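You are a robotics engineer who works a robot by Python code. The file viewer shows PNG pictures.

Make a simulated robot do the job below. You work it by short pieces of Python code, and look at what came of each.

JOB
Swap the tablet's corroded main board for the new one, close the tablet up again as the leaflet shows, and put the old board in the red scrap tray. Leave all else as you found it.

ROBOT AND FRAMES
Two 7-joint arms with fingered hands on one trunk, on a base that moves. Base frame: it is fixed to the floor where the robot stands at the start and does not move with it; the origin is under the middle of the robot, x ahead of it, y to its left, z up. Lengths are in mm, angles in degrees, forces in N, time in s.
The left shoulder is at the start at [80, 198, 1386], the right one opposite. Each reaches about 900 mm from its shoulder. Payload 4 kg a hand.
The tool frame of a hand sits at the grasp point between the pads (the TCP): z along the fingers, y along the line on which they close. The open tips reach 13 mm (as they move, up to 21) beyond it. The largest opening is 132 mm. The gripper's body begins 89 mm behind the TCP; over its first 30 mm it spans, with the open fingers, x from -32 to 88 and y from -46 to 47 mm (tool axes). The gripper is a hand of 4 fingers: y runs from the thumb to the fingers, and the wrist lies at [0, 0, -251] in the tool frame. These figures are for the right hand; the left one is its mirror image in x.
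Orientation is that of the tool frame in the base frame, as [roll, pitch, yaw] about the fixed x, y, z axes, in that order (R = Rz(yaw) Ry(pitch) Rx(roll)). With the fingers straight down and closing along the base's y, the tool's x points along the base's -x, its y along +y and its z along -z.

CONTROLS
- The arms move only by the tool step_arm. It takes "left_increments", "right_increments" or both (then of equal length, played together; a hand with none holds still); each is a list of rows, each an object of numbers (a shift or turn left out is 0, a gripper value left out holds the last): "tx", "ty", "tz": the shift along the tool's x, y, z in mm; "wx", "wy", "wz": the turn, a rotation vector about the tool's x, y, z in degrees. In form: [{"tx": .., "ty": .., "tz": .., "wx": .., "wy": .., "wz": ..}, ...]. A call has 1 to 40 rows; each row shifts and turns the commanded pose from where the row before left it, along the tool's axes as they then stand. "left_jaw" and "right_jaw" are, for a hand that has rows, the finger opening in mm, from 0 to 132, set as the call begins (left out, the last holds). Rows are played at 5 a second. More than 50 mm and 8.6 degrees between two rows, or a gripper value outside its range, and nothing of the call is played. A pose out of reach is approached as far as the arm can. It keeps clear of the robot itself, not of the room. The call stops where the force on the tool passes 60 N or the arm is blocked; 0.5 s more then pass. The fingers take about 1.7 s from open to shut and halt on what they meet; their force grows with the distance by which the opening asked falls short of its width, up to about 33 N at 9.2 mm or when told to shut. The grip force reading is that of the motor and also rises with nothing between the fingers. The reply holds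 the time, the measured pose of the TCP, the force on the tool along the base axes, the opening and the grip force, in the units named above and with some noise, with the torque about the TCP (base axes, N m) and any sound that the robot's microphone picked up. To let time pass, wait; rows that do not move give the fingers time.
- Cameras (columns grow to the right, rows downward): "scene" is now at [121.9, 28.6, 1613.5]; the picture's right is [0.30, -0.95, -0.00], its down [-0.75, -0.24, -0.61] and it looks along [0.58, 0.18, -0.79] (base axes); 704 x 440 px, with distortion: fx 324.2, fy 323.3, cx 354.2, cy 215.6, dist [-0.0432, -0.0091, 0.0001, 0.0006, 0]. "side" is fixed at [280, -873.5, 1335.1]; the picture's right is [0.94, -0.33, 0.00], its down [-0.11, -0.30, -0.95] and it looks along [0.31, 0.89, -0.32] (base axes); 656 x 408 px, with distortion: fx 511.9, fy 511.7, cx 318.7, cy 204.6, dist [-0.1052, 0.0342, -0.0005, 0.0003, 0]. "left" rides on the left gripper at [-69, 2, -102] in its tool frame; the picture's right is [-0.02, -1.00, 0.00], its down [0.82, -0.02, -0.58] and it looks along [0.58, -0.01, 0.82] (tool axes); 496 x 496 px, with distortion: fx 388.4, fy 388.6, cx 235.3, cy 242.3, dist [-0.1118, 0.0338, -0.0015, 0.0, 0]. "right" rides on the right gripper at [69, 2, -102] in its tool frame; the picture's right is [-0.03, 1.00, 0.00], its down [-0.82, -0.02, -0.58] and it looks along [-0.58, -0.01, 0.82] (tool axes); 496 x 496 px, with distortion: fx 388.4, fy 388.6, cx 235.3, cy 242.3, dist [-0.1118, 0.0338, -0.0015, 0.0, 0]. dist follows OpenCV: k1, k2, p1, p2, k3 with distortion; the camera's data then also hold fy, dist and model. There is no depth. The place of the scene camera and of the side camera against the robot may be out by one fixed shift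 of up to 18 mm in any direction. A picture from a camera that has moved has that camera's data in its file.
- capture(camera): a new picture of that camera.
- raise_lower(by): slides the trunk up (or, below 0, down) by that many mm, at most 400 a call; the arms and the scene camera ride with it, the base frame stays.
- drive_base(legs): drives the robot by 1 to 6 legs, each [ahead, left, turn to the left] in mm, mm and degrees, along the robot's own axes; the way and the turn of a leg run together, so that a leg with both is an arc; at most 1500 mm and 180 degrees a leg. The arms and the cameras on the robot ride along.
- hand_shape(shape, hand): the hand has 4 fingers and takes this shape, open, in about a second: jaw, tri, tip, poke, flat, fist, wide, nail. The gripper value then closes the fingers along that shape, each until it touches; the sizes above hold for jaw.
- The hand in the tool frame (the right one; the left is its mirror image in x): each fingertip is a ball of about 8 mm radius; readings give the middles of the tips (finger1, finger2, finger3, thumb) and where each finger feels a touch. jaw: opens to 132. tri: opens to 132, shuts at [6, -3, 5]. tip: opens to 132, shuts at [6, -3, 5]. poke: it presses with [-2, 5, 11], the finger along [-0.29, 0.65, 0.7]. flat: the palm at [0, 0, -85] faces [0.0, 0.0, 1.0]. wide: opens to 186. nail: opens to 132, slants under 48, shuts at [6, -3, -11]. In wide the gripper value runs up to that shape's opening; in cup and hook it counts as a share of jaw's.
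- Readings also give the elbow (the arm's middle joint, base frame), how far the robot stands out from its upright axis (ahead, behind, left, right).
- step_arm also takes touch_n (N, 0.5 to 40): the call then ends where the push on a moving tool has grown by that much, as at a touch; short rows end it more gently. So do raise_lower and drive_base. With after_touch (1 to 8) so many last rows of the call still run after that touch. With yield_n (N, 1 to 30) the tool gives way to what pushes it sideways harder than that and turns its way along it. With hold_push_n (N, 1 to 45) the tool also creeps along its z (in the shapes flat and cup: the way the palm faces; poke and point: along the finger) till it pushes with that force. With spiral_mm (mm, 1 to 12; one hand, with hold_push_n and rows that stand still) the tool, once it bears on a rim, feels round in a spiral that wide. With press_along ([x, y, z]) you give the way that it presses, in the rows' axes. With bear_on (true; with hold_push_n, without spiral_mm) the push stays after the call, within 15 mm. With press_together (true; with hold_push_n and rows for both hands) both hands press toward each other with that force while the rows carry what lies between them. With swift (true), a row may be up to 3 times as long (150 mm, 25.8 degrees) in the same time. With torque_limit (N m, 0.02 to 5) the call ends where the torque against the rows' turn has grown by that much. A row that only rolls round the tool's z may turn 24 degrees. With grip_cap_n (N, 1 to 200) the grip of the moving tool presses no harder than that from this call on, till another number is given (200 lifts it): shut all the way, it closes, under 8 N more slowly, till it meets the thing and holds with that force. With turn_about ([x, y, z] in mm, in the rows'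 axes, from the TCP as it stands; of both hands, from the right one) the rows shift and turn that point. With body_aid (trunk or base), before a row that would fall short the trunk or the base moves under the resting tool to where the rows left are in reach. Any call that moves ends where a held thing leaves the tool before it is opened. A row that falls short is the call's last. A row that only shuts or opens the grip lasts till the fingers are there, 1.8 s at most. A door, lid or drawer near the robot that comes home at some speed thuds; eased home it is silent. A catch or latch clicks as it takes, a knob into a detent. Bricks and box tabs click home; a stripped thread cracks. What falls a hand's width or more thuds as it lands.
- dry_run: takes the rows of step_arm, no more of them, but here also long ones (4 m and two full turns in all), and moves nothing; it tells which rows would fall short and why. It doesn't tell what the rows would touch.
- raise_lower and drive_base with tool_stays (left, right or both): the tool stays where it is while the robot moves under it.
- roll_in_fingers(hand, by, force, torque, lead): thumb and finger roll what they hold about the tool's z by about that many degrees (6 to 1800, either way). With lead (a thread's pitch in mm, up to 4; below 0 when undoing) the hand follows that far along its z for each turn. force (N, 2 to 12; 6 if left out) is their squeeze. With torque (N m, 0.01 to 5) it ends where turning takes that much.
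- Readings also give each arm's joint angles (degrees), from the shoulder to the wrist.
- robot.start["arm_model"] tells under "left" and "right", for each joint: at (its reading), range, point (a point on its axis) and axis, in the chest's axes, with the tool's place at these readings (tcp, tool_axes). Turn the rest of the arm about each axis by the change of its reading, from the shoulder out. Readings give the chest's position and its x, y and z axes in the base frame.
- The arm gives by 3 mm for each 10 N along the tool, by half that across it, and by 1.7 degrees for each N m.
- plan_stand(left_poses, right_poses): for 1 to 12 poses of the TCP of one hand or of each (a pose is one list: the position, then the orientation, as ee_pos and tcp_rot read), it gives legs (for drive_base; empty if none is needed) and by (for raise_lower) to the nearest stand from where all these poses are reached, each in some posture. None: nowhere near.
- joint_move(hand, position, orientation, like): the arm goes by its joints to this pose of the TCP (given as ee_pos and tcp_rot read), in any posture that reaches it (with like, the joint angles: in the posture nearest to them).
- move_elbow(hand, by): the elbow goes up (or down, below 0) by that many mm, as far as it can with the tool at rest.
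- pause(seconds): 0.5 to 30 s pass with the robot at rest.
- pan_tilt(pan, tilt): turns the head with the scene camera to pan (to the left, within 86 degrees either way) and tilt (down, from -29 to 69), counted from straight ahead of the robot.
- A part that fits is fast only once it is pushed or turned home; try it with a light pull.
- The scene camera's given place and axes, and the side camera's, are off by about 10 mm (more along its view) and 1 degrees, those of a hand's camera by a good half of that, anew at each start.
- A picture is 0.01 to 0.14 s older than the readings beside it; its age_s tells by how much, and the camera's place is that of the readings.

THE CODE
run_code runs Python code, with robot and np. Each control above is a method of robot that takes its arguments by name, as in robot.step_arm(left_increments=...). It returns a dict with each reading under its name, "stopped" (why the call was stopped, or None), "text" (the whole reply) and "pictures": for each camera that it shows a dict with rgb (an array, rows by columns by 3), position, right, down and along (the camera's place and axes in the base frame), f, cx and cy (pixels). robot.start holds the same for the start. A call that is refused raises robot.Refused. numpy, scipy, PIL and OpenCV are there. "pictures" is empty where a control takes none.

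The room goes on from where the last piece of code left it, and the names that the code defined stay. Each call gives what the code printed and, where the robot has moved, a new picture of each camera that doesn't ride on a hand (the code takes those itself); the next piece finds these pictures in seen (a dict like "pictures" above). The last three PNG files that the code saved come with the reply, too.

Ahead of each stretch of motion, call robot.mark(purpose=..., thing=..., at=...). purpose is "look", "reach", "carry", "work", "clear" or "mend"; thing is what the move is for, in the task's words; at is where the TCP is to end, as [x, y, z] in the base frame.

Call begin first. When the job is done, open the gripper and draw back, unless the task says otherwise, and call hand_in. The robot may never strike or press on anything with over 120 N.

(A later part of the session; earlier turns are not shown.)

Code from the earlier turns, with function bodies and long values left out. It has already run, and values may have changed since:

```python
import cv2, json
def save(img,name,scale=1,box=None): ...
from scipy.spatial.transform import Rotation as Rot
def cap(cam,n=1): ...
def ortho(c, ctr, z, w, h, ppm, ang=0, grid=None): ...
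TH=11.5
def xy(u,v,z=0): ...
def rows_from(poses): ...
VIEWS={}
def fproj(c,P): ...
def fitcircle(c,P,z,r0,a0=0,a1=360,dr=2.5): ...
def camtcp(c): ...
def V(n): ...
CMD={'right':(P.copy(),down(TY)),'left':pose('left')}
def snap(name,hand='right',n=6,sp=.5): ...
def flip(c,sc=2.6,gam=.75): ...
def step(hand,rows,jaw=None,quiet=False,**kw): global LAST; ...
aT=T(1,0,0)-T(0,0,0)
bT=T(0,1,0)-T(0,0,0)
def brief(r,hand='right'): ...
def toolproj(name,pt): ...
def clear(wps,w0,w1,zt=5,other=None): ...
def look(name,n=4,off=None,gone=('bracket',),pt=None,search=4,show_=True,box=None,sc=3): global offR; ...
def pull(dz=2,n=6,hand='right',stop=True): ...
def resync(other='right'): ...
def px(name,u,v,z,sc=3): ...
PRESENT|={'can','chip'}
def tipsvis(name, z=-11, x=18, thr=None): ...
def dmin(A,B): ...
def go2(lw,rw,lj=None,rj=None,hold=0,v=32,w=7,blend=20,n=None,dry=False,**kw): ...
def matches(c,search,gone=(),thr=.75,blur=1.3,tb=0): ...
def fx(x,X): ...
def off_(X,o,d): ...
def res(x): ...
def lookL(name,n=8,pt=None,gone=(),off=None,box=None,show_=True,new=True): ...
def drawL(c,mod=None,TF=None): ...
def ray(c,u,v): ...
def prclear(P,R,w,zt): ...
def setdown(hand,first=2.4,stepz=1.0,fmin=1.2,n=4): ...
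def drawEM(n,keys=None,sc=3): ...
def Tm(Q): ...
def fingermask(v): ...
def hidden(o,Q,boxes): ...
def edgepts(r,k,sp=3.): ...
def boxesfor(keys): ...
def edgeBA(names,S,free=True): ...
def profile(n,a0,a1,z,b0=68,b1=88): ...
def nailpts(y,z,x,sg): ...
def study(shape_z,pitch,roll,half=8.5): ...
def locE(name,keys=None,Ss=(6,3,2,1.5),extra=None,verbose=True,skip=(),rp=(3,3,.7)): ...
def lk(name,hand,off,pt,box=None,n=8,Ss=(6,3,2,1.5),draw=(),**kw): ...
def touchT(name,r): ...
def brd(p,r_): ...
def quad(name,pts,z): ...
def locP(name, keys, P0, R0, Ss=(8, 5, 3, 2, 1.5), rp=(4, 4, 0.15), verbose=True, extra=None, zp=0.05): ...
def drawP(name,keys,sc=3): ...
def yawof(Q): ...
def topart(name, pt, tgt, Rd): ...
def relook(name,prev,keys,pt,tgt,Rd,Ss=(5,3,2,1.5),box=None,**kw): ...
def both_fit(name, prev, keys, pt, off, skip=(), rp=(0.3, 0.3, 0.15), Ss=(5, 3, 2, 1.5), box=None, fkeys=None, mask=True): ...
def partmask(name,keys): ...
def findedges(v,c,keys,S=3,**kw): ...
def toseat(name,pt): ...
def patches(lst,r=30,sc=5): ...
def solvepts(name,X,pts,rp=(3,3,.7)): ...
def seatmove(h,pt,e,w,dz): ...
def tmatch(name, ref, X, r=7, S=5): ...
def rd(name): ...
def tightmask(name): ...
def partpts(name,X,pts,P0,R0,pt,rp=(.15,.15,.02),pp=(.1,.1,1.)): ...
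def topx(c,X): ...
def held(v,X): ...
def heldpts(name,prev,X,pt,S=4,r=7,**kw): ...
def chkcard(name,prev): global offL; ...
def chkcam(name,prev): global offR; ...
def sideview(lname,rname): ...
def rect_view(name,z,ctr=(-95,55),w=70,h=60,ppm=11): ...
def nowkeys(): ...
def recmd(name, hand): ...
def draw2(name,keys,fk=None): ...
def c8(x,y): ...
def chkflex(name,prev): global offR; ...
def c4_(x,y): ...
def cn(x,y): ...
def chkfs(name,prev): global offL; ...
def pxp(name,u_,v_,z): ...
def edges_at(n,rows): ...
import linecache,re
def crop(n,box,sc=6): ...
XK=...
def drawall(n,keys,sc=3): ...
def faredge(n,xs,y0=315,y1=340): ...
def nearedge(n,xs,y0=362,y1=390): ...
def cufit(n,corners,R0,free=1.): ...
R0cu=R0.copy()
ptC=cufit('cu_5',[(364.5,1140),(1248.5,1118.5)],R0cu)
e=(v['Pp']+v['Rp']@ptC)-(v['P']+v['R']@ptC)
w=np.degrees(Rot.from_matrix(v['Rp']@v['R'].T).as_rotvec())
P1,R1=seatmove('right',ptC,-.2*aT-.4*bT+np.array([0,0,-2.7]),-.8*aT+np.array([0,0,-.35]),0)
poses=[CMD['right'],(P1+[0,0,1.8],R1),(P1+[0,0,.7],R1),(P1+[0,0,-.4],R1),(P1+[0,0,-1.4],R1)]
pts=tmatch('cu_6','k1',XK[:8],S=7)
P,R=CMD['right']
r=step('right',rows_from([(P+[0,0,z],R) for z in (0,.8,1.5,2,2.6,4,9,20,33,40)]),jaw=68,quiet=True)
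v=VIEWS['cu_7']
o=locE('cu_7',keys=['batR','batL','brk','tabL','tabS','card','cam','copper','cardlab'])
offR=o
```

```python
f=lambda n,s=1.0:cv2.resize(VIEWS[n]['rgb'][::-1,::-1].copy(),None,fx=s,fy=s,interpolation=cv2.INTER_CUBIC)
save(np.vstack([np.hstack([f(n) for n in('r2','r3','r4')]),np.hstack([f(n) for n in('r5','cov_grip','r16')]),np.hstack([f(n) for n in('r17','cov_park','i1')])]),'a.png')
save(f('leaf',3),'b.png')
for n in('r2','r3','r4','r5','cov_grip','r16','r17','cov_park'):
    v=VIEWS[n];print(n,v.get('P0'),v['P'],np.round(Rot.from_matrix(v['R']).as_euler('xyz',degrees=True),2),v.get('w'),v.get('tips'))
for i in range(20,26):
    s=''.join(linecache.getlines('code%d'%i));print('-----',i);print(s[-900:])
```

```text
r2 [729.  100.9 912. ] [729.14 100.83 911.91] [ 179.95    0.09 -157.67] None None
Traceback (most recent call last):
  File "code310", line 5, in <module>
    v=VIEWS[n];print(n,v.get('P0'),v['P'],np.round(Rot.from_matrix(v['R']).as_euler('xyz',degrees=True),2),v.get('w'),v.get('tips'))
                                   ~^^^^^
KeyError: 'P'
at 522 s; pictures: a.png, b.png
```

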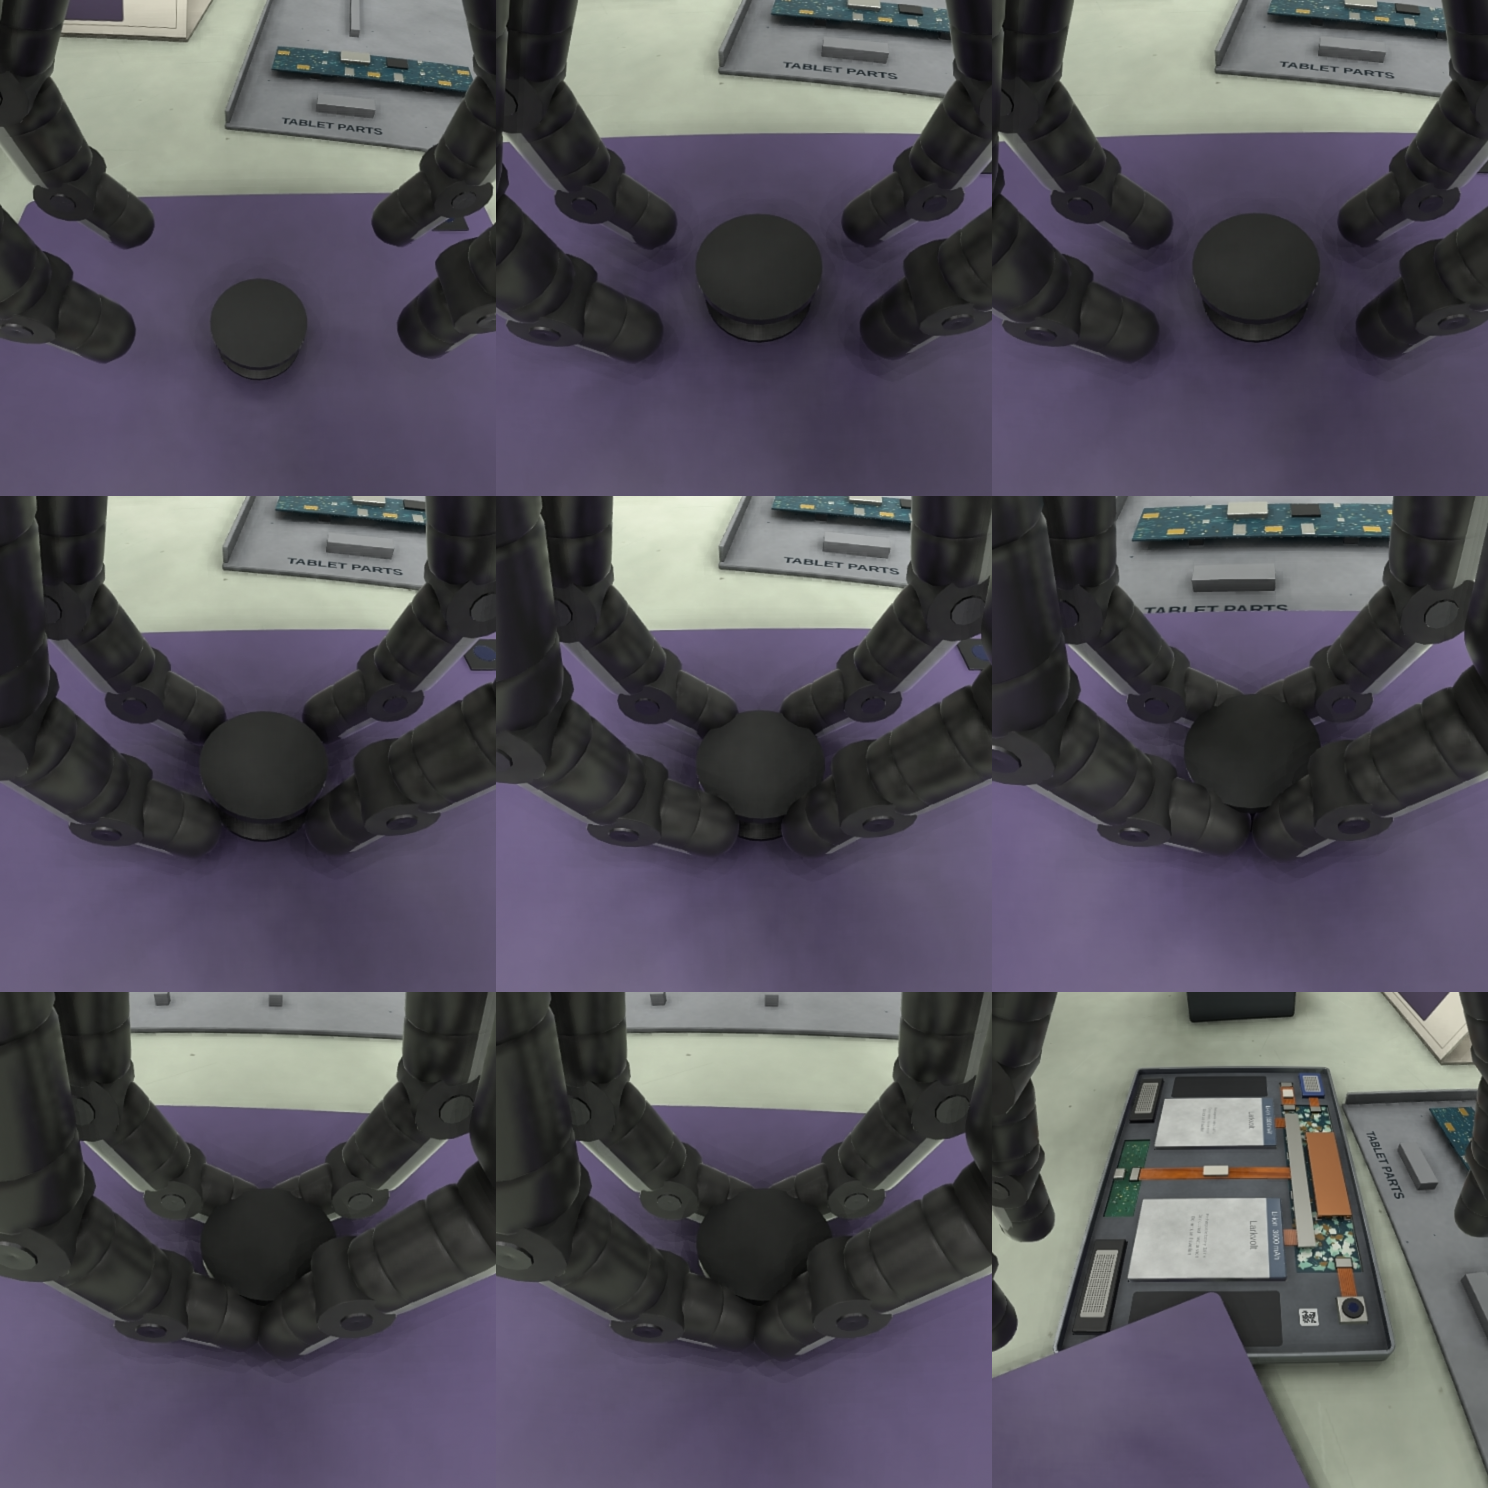

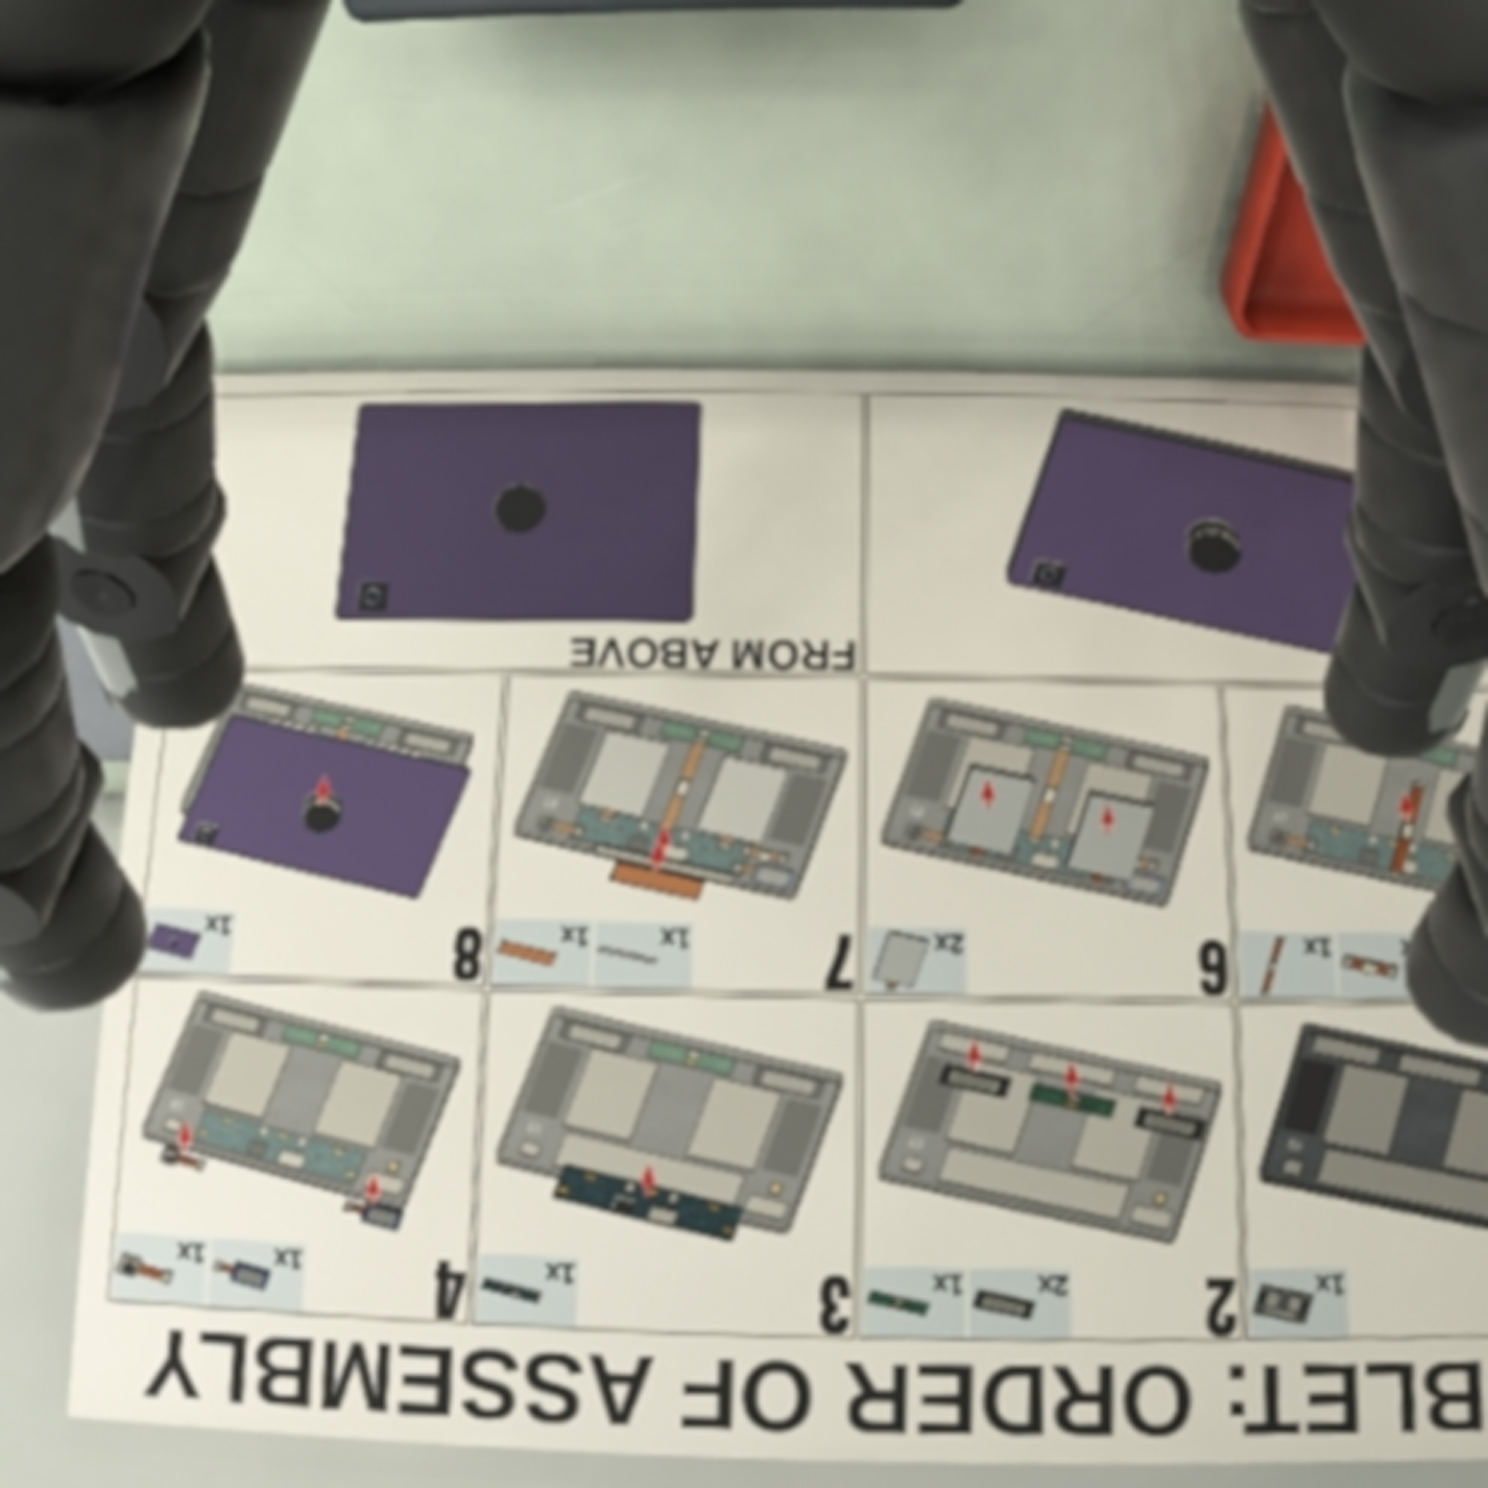

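```python
for n in('r2','r3','r4','r5','cov_grip','r6','r14','r15','r16','r17','cov_park'):
    v=VIEWS[n];print(n,v.get('P0'),v.get('P'),np.round(camtcp(v)[0],1),np.round(Rot.from_matrix(camtcp(v)[1]).as_euler('xyz',degrees=True),2),v.get('w'),v.get('tips'))
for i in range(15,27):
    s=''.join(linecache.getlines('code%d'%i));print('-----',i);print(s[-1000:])
```

```text
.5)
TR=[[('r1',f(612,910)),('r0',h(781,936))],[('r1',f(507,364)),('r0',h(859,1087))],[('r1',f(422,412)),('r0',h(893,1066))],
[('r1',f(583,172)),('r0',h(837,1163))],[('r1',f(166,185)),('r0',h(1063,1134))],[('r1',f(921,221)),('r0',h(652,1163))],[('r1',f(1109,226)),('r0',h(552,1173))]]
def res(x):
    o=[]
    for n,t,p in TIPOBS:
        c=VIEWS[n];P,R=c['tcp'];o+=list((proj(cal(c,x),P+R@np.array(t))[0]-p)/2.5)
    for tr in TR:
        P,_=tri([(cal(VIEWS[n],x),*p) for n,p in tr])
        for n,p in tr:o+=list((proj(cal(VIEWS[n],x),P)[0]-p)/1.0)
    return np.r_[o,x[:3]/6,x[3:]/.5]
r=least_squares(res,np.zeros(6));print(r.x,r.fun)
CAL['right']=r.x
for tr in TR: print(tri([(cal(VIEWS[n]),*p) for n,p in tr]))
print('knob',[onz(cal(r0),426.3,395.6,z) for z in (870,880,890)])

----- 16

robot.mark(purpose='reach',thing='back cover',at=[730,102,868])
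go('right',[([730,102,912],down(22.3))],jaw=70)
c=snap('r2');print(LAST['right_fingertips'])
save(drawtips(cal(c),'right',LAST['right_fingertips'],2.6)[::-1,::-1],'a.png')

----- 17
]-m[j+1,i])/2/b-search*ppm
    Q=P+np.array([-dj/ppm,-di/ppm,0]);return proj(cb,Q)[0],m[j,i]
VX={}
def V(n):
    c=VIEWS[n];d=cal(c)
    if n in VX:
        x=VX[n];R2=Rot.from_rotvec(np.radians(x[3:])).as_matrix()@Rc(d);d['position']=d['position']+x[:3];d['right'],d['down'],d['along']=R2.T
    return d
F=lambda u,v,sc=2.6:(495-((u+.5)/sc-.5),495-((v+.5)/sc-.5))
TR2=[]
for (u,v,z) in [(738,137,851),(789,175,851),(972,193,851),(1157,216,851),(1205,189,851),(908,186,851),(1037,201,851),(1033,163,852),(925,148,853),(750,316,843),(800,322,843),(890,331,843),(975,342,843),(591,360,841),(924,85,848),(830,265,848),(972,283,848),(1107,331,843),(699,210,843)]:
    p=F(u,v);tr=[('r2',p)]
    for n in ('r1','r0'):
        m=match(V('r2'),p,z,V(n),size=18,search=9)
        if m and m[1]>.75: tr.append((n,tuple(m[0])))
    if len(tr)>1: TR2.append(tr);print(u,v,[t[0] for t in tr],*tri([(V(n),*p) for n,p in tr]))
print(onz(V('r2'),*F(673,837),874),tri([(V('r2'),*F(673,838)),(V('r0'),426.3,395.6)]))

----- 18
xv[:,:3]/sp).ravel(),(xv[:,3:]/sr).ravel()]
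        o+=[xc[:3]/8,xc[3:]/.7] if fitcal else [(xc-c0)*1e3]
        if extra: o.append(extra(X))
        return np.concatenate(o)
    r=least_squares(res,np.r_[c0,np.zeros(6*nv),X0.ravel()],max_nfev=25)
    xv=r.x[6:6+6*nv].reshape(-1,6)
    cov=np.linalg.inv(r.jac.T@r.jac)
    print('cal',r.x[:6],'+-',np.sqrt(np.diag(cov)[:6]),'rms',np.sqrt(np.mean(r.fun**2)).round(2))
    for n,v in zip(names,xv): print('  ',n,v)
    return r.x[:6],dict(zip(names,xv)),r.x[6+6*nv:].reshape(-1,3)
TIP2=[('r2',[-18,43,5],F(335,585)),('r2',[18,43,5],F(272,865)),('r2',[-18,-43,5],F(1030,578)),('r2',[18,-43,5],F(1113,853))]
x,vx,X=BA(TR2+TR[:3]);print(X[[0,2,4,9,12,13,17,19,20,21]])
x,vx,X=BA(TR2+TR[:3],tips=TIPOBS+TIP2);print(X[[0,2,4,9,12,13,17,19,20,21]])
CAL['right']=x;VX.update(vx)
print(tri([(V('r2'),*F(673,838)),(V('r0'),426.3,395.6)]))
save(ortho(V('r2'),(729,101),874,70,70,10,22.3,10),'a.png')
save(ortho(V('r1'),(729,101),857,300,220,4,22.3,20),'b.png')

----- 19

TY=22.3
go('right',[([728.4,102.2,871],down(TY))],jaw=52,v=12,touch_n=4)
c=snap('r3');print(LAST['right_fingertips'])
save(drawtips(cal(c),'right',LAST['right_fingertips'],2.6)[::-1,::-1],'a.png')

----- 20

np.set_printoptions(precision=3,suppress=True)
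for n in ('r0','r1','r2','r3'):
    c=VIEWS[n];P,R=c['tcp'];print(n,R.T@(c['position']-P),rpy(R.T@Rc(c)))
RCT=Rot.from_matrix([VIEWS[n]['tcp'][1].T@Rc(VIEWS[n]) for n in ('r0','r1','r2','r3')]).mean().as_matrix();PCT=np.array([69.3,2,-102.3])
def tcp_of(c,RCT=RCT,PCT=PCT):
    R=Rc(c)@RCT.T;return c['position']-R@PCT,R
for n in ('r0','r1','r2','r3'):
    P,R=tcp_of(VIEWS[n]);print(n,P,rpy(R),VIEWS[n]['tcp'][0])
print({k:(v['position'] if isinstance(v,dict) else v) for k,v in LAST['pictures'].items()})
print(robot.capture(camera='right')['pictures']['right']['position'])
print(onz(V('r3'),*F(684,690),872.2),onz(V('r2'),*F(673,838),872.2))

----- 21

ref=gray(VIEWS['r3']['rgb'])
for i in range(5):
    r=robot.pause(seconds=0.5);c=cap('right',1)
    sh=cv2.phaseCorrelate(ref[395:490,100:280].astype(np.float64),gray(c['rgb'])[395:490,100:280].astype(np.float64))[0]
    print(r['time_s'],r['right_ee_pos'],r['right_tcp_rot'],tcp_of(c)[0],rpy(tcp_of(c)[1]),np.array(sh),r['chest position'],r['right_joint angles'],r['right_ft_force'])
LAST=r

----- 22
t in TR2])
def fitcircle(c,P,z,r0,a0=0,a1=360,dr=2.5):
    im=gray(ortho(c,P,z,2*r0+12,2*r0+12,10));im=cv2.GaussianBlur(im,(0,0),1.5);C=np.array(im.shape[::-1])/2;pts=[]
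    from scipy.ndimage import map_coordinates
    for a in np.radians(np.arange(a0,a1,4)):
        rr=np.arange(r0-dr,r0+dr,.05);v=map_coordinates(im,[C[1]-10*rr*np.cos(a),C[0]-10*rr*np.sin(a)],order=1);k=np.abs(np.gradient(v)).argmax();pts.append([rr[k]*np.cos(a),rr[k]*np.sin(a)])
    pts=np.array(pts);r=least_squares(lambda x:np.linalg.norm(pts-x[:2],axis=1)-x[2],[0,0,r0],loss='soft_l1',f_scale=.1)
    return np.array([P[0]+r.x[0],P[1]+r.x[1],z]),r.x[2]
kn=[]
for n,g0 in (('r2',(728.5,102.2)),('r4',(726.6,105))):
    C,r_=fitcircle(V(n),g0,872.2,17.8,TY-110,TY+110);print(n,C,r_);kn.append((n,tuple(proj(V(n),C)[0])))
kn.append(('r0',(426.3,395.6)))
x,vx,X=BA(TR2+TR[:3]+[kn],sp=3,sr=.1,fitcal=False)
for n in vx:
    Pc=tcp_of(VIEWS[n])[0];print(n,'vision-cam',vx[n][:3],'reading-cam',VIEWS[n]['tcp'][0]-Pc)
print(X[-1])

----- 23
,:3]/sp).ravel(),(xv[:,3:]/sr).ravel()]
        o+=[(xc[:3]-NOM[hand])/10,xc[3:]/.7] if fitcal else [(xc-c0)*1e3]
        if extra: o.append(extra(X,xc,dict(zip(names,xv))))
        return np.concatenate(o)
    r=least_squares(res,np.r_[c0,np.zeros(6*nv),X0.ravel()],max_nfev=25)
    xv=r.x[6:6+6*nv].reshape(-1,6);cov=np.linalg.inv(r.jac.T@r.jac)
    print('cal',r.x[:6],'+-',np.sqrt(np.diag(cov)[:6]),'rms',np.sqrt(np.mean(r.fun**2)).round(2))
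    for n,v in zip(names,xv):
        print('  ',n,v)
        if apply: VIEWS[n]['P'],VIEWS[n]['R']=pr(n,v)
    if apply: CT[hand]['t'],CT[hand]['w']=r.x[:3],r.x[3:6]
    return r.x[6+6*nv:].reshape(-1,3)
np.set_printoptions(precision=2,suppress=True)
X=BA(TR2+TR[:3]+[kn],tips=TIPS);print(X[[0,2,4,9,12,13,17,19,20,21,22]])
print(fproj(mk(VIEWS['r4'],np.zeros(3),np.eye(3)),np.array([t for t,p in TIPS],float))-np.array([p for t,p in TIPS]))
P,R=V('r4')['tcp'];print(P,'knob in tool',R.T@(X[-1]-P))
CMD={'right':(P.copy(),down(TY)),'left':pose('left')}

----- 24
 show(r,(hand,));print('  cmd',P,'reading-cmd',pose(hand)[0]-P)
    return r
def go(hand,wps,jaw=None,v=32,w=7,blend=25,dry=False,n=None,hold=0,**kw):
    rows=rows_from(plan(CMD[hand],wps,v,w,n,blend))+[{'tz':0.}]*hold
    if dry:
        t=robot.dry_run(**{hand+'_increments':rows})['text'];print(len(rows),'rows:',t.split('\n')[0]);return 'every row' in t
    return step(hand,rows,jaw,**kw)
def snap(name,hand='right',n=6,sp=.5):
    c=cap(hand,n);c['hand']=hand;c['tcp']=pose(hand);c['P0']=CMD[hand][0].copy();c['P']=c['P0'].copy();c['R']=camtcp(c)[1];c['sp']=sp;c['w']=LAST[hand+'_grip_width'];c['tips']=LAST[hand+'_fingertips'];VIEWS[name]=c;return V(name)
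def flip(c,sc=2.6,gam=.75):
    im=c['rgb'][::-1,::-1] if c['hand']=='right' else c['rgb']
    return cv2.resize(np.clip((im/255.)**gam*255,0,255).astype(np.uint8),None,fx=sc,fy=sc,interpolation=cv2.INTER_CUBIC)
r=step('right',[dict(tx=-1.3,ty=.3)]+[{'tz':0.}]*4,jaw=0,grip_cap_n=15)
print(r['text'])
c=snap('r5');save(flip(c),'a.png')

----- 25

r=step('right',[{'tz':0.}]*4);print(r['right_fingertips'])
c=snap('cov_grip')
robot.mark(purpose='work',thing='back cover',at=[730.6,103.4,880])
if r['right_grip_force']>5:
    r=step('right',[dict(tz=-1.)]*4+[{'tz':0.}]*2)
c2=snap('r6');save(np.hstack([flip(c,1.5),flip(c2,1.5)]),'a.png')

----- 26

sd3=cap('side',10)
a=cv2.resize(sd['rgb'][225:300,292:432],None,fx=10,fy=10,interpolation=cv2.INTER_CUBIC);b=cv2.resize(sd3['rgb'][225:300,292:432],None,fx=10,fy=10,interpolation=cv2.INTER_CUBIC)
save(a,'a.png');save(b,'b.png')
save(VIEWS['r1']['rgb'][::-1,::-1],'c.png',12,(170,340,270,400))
at 522 s; pictures: none, as the robot has not moved
```

```python
for n in('r2','r4','r5','cov_grip','r6','r15','r16','r17','cov_park'):
    v=VIEWS[n];print(n,v.get('P0'),v.get('P'),np.round(Rot.from_matrix(camtcp(v)[1]).as_euler('xyz',degrees=True),2),v.get('w'),v.get('tips'))
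sc_=cap('scene',8);print(sc_.keys())
save(ortho(sc_,xy(740,-230,842),842,560,340,2.6,ang=TH,grid=50),'c.png')
save(flip(VIEWS['r1'],3,.8),'a.png')
```

```text
r2 [729.  100.9 912. ] [729.14 100.83 911.91] [ 179.95    0.1  -157.66] None None
r4 [729.7 102.7 871.2] [729.51 102.62 871.27] [ 179.9     0.12 -157.66] None None
r5 [730.6  103.39 871.27] [730.6  103.39 871.27] [-180.      0.1  -157.65] 21.0 [[17.9, 19.3, 5.0], [-17.7, 19.2, 4.1], [-17.6, -18.9, 4.6], [18.8, -17.3, 5.5]]
cov_grip [730.6  103.39 871.27] [730.6  103.39 871.27] [-179.96   -0.   -157.65] 14.7 [[17.9, 13.7, 3.7], [-17.2, 14.1, 4.2], [-17.6, -13.8, 4.0], [19.3, -13.3, 4.5]]
r6 [730.6  103.39 875.27] [730.6  103.39 875.27] [-179.99    0.01 -157.61] 14.0 [[17.8, 12.6, 4.0], [-17.6, 12.9, 4.8], [-17.4, -13.2, 3.8], [18.6, -11.9, 3.6]]
r15 [801.87  76.4  865.3 ] [801.87  76.4  865.3 ] [ 178.06   -2.67 -166.4 ] 9.2 [[18.4, 9.8, 3.3], [-17.9, 9.4, 2.6], [-18.1, -6.0, 2.4], [20.4, -5.8, 2.4]]
r16 [807.85  77.11 865.  ] [807.85  77.11 865.  ] [ 178.12   -2.85 -166.22] 9.3 [[18.4, 9.8, 3.3], [-18.2, 8.6, 1.6], [-17.8, -4.3, 2.0], [20.4, -5.8, 2.4]]
r17 [ 790.02 -196.44  853.94] [ 790.02 -196.44  853.94] [-179.91   -0.27 -165.11] 8.8 [[17.9, 6.5, 1.6], [-18.2, 6.6, 1.3], [-18.0, -7.8, 1.3], [21.4, -5.1, 2.1]]
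cov_park [ 790.02 -196.44  853.94] [ 790.02 -196.44  853.94] [-179.91   -0.27 -165.11] 8.8 [[17.9, 6.5, 1.6], [-18.2, 6.6, 1.3], [-18.0, -7.8, 1.3], [21.4, -5.1, 2.1]]
dict_keys(['position', 'right', 'down', 'along', 'f', 'cx', 'cy', 'fy', 'dist', 'model', 'age_s', 'rgb'])
at 522 s; pictures: c.png, a.png
```

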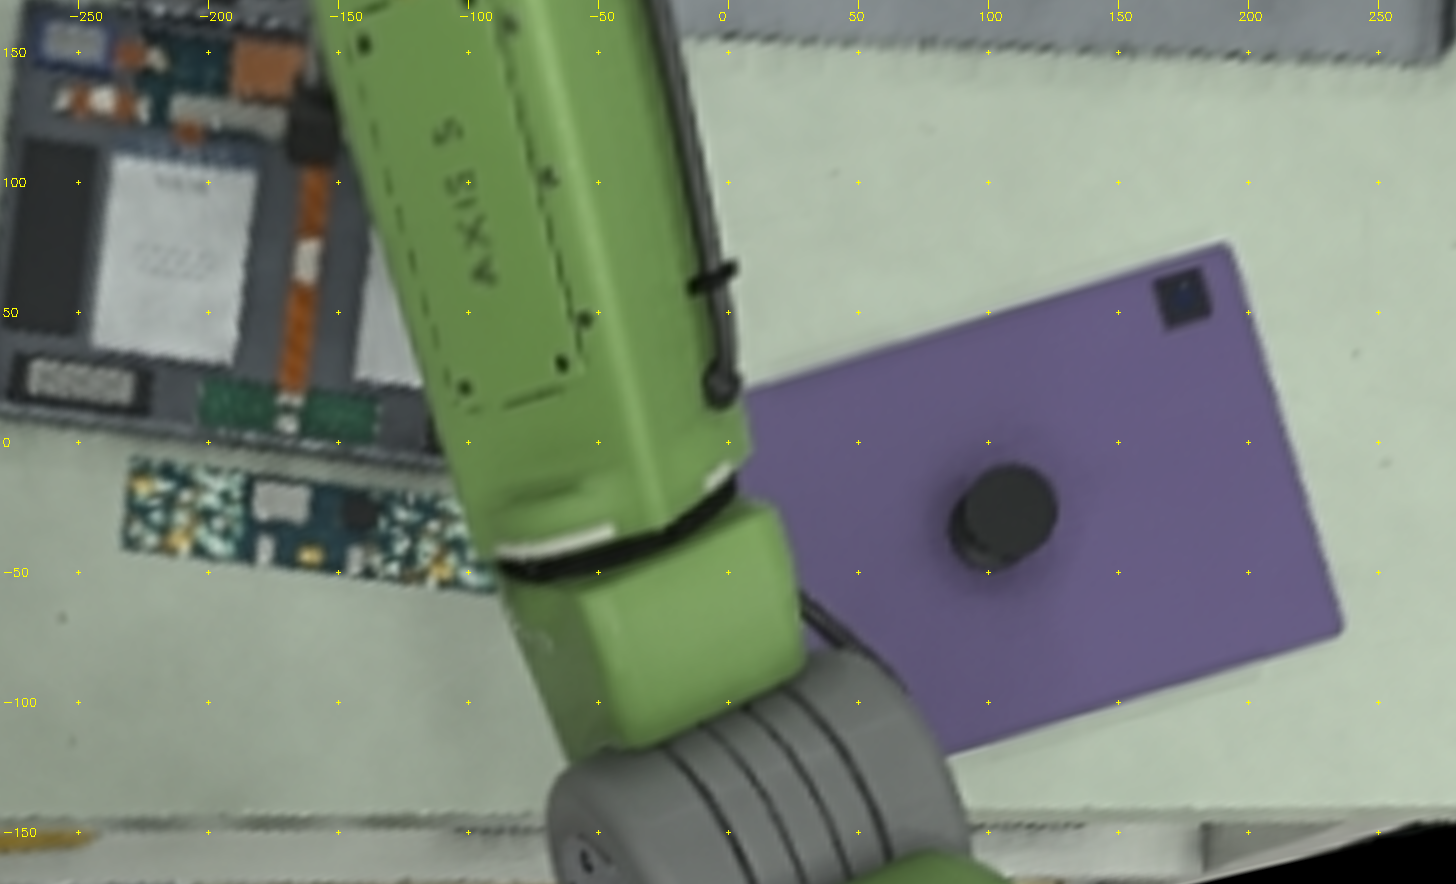

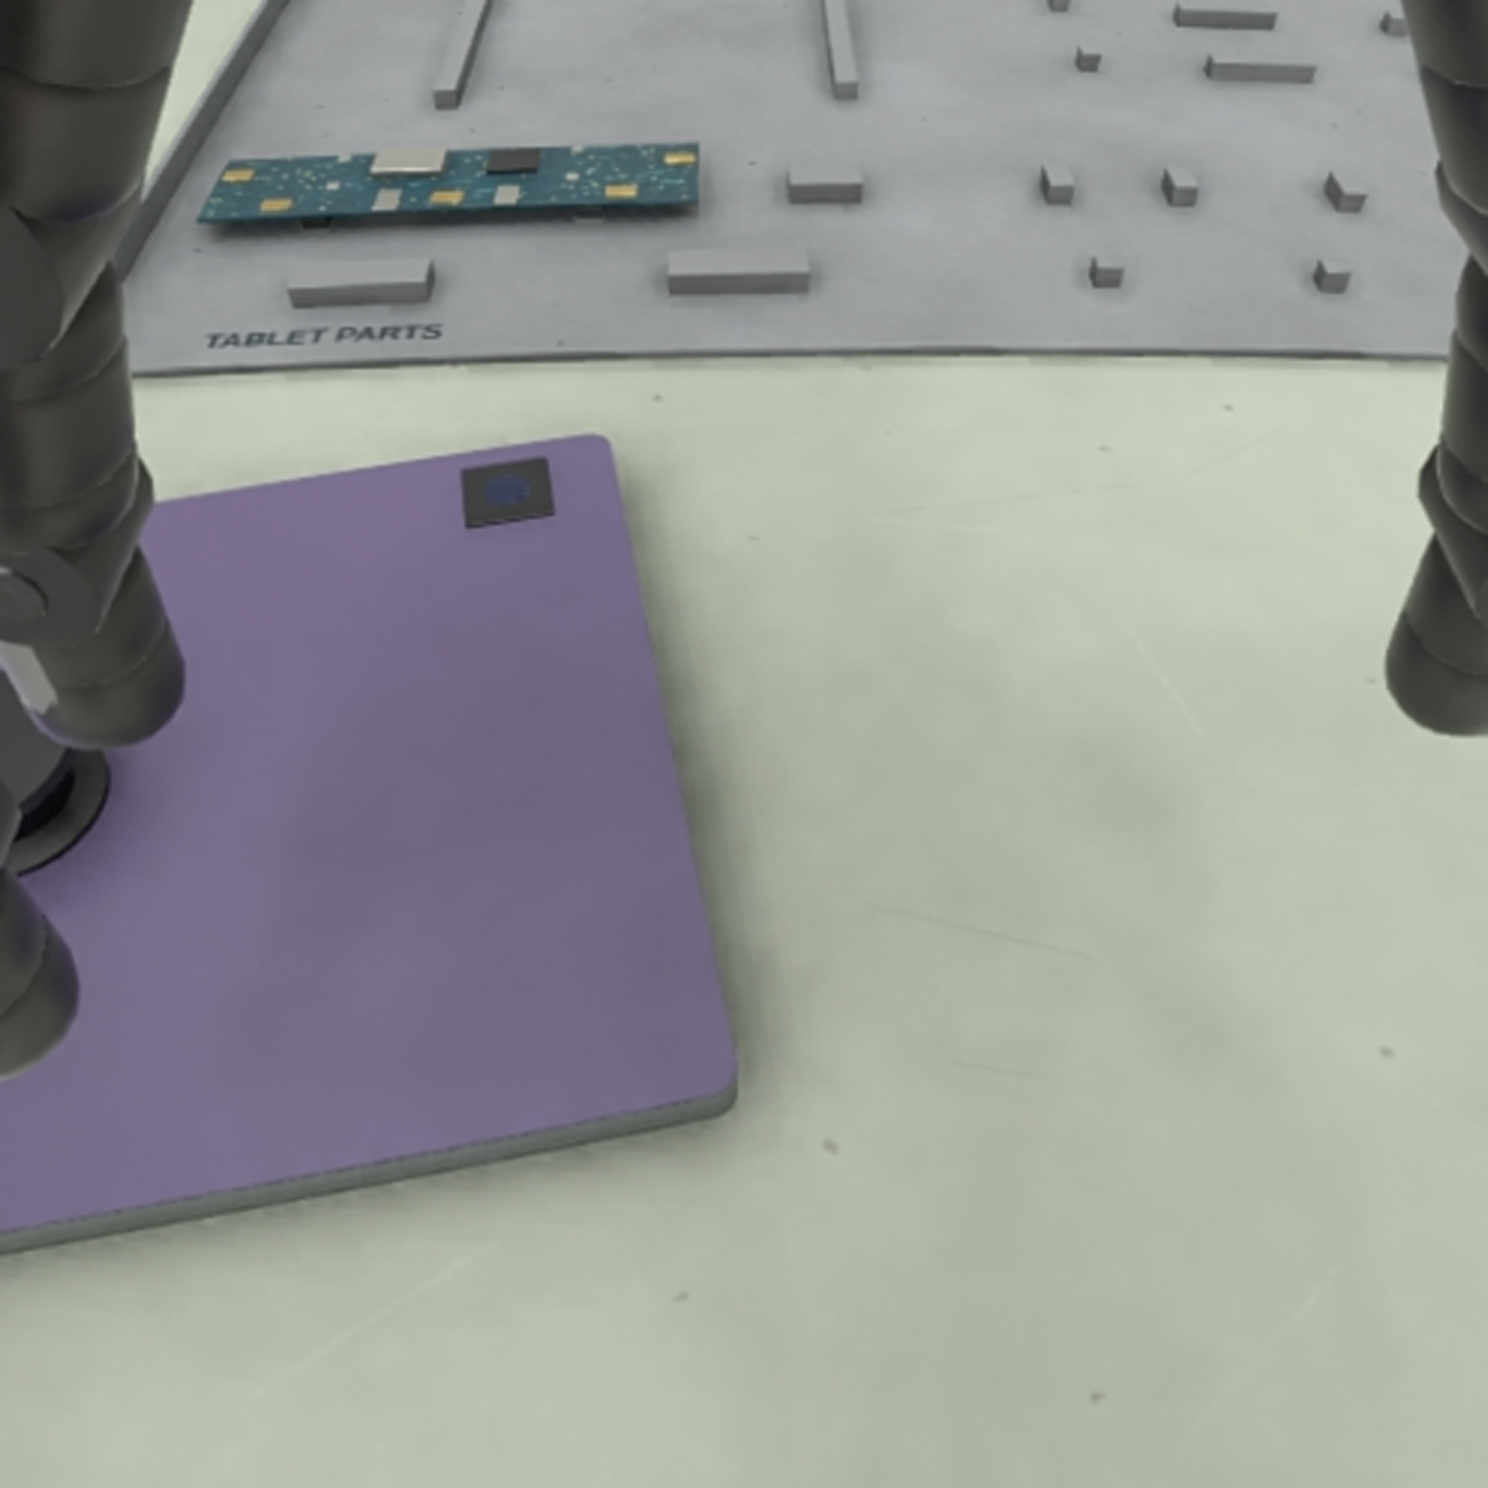

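```python
def cropg(n,box,sc=6,gam=.5):
    im=VIEWS[n]['rgb'][::-1,::-1];x0,y0,x1,y1=box
    return cv2.resize(np.clip((im[y0:y1,x0:x1]/255.)**gam*330-20,0,255).astype(np.uint8),None,fx=sc,fy=sc,interpolation=cv2.INTER_CUBIC)
def ring(im,n,C,r_,box,sc,col):
    t=np.linspace(0,2*np.pi,90);X=np.c_[C[0]+r_*np.cos(t),C[1]+r_*np.sin(t),np.full(90,C[2])];p=495-fproj(V(n),X)
    cv2.polylines(im,[np.round((p-box[:2]+.5)*sc-.5).astype(np.int32)],False,col,1)
box=np.array((175,195,355,365));ims=[]
for n in('r4','cov_grip'):
    im=cropg(n,box,4);C,r_=fitcircle(V('r4'),(731,103.5),872.2,17.8,22.3-110,22.3+110);print(C,r_)
    ring(im,n,C,r_,box,4,(255,0,255));ims.append(im)
ims2=[cropg(n,box,4) for n in('r16','r17')]
save(np.vstack([np.hstack(ims),np.hstack(ims2)]),'a.png')
sd_=cap('side',10);save(cv2.resize(np.clip((sd_['rgb'][300:340,415:465]/255.)**.6*300,0,255).astype(np.uint8),None,fx=20,fy=20,interpolation=cv2.INTER_CUBIC),'b.png')
save(flip(VIEWS['r0'],3,.7),'c.png')
```

```text
[729.53 103.12 872.2 ] 17.648920038606704
[729.53 103.12 872.2 ] 17.648920038606704
at 522 s; pictures: a.png, b.png, c.png
```

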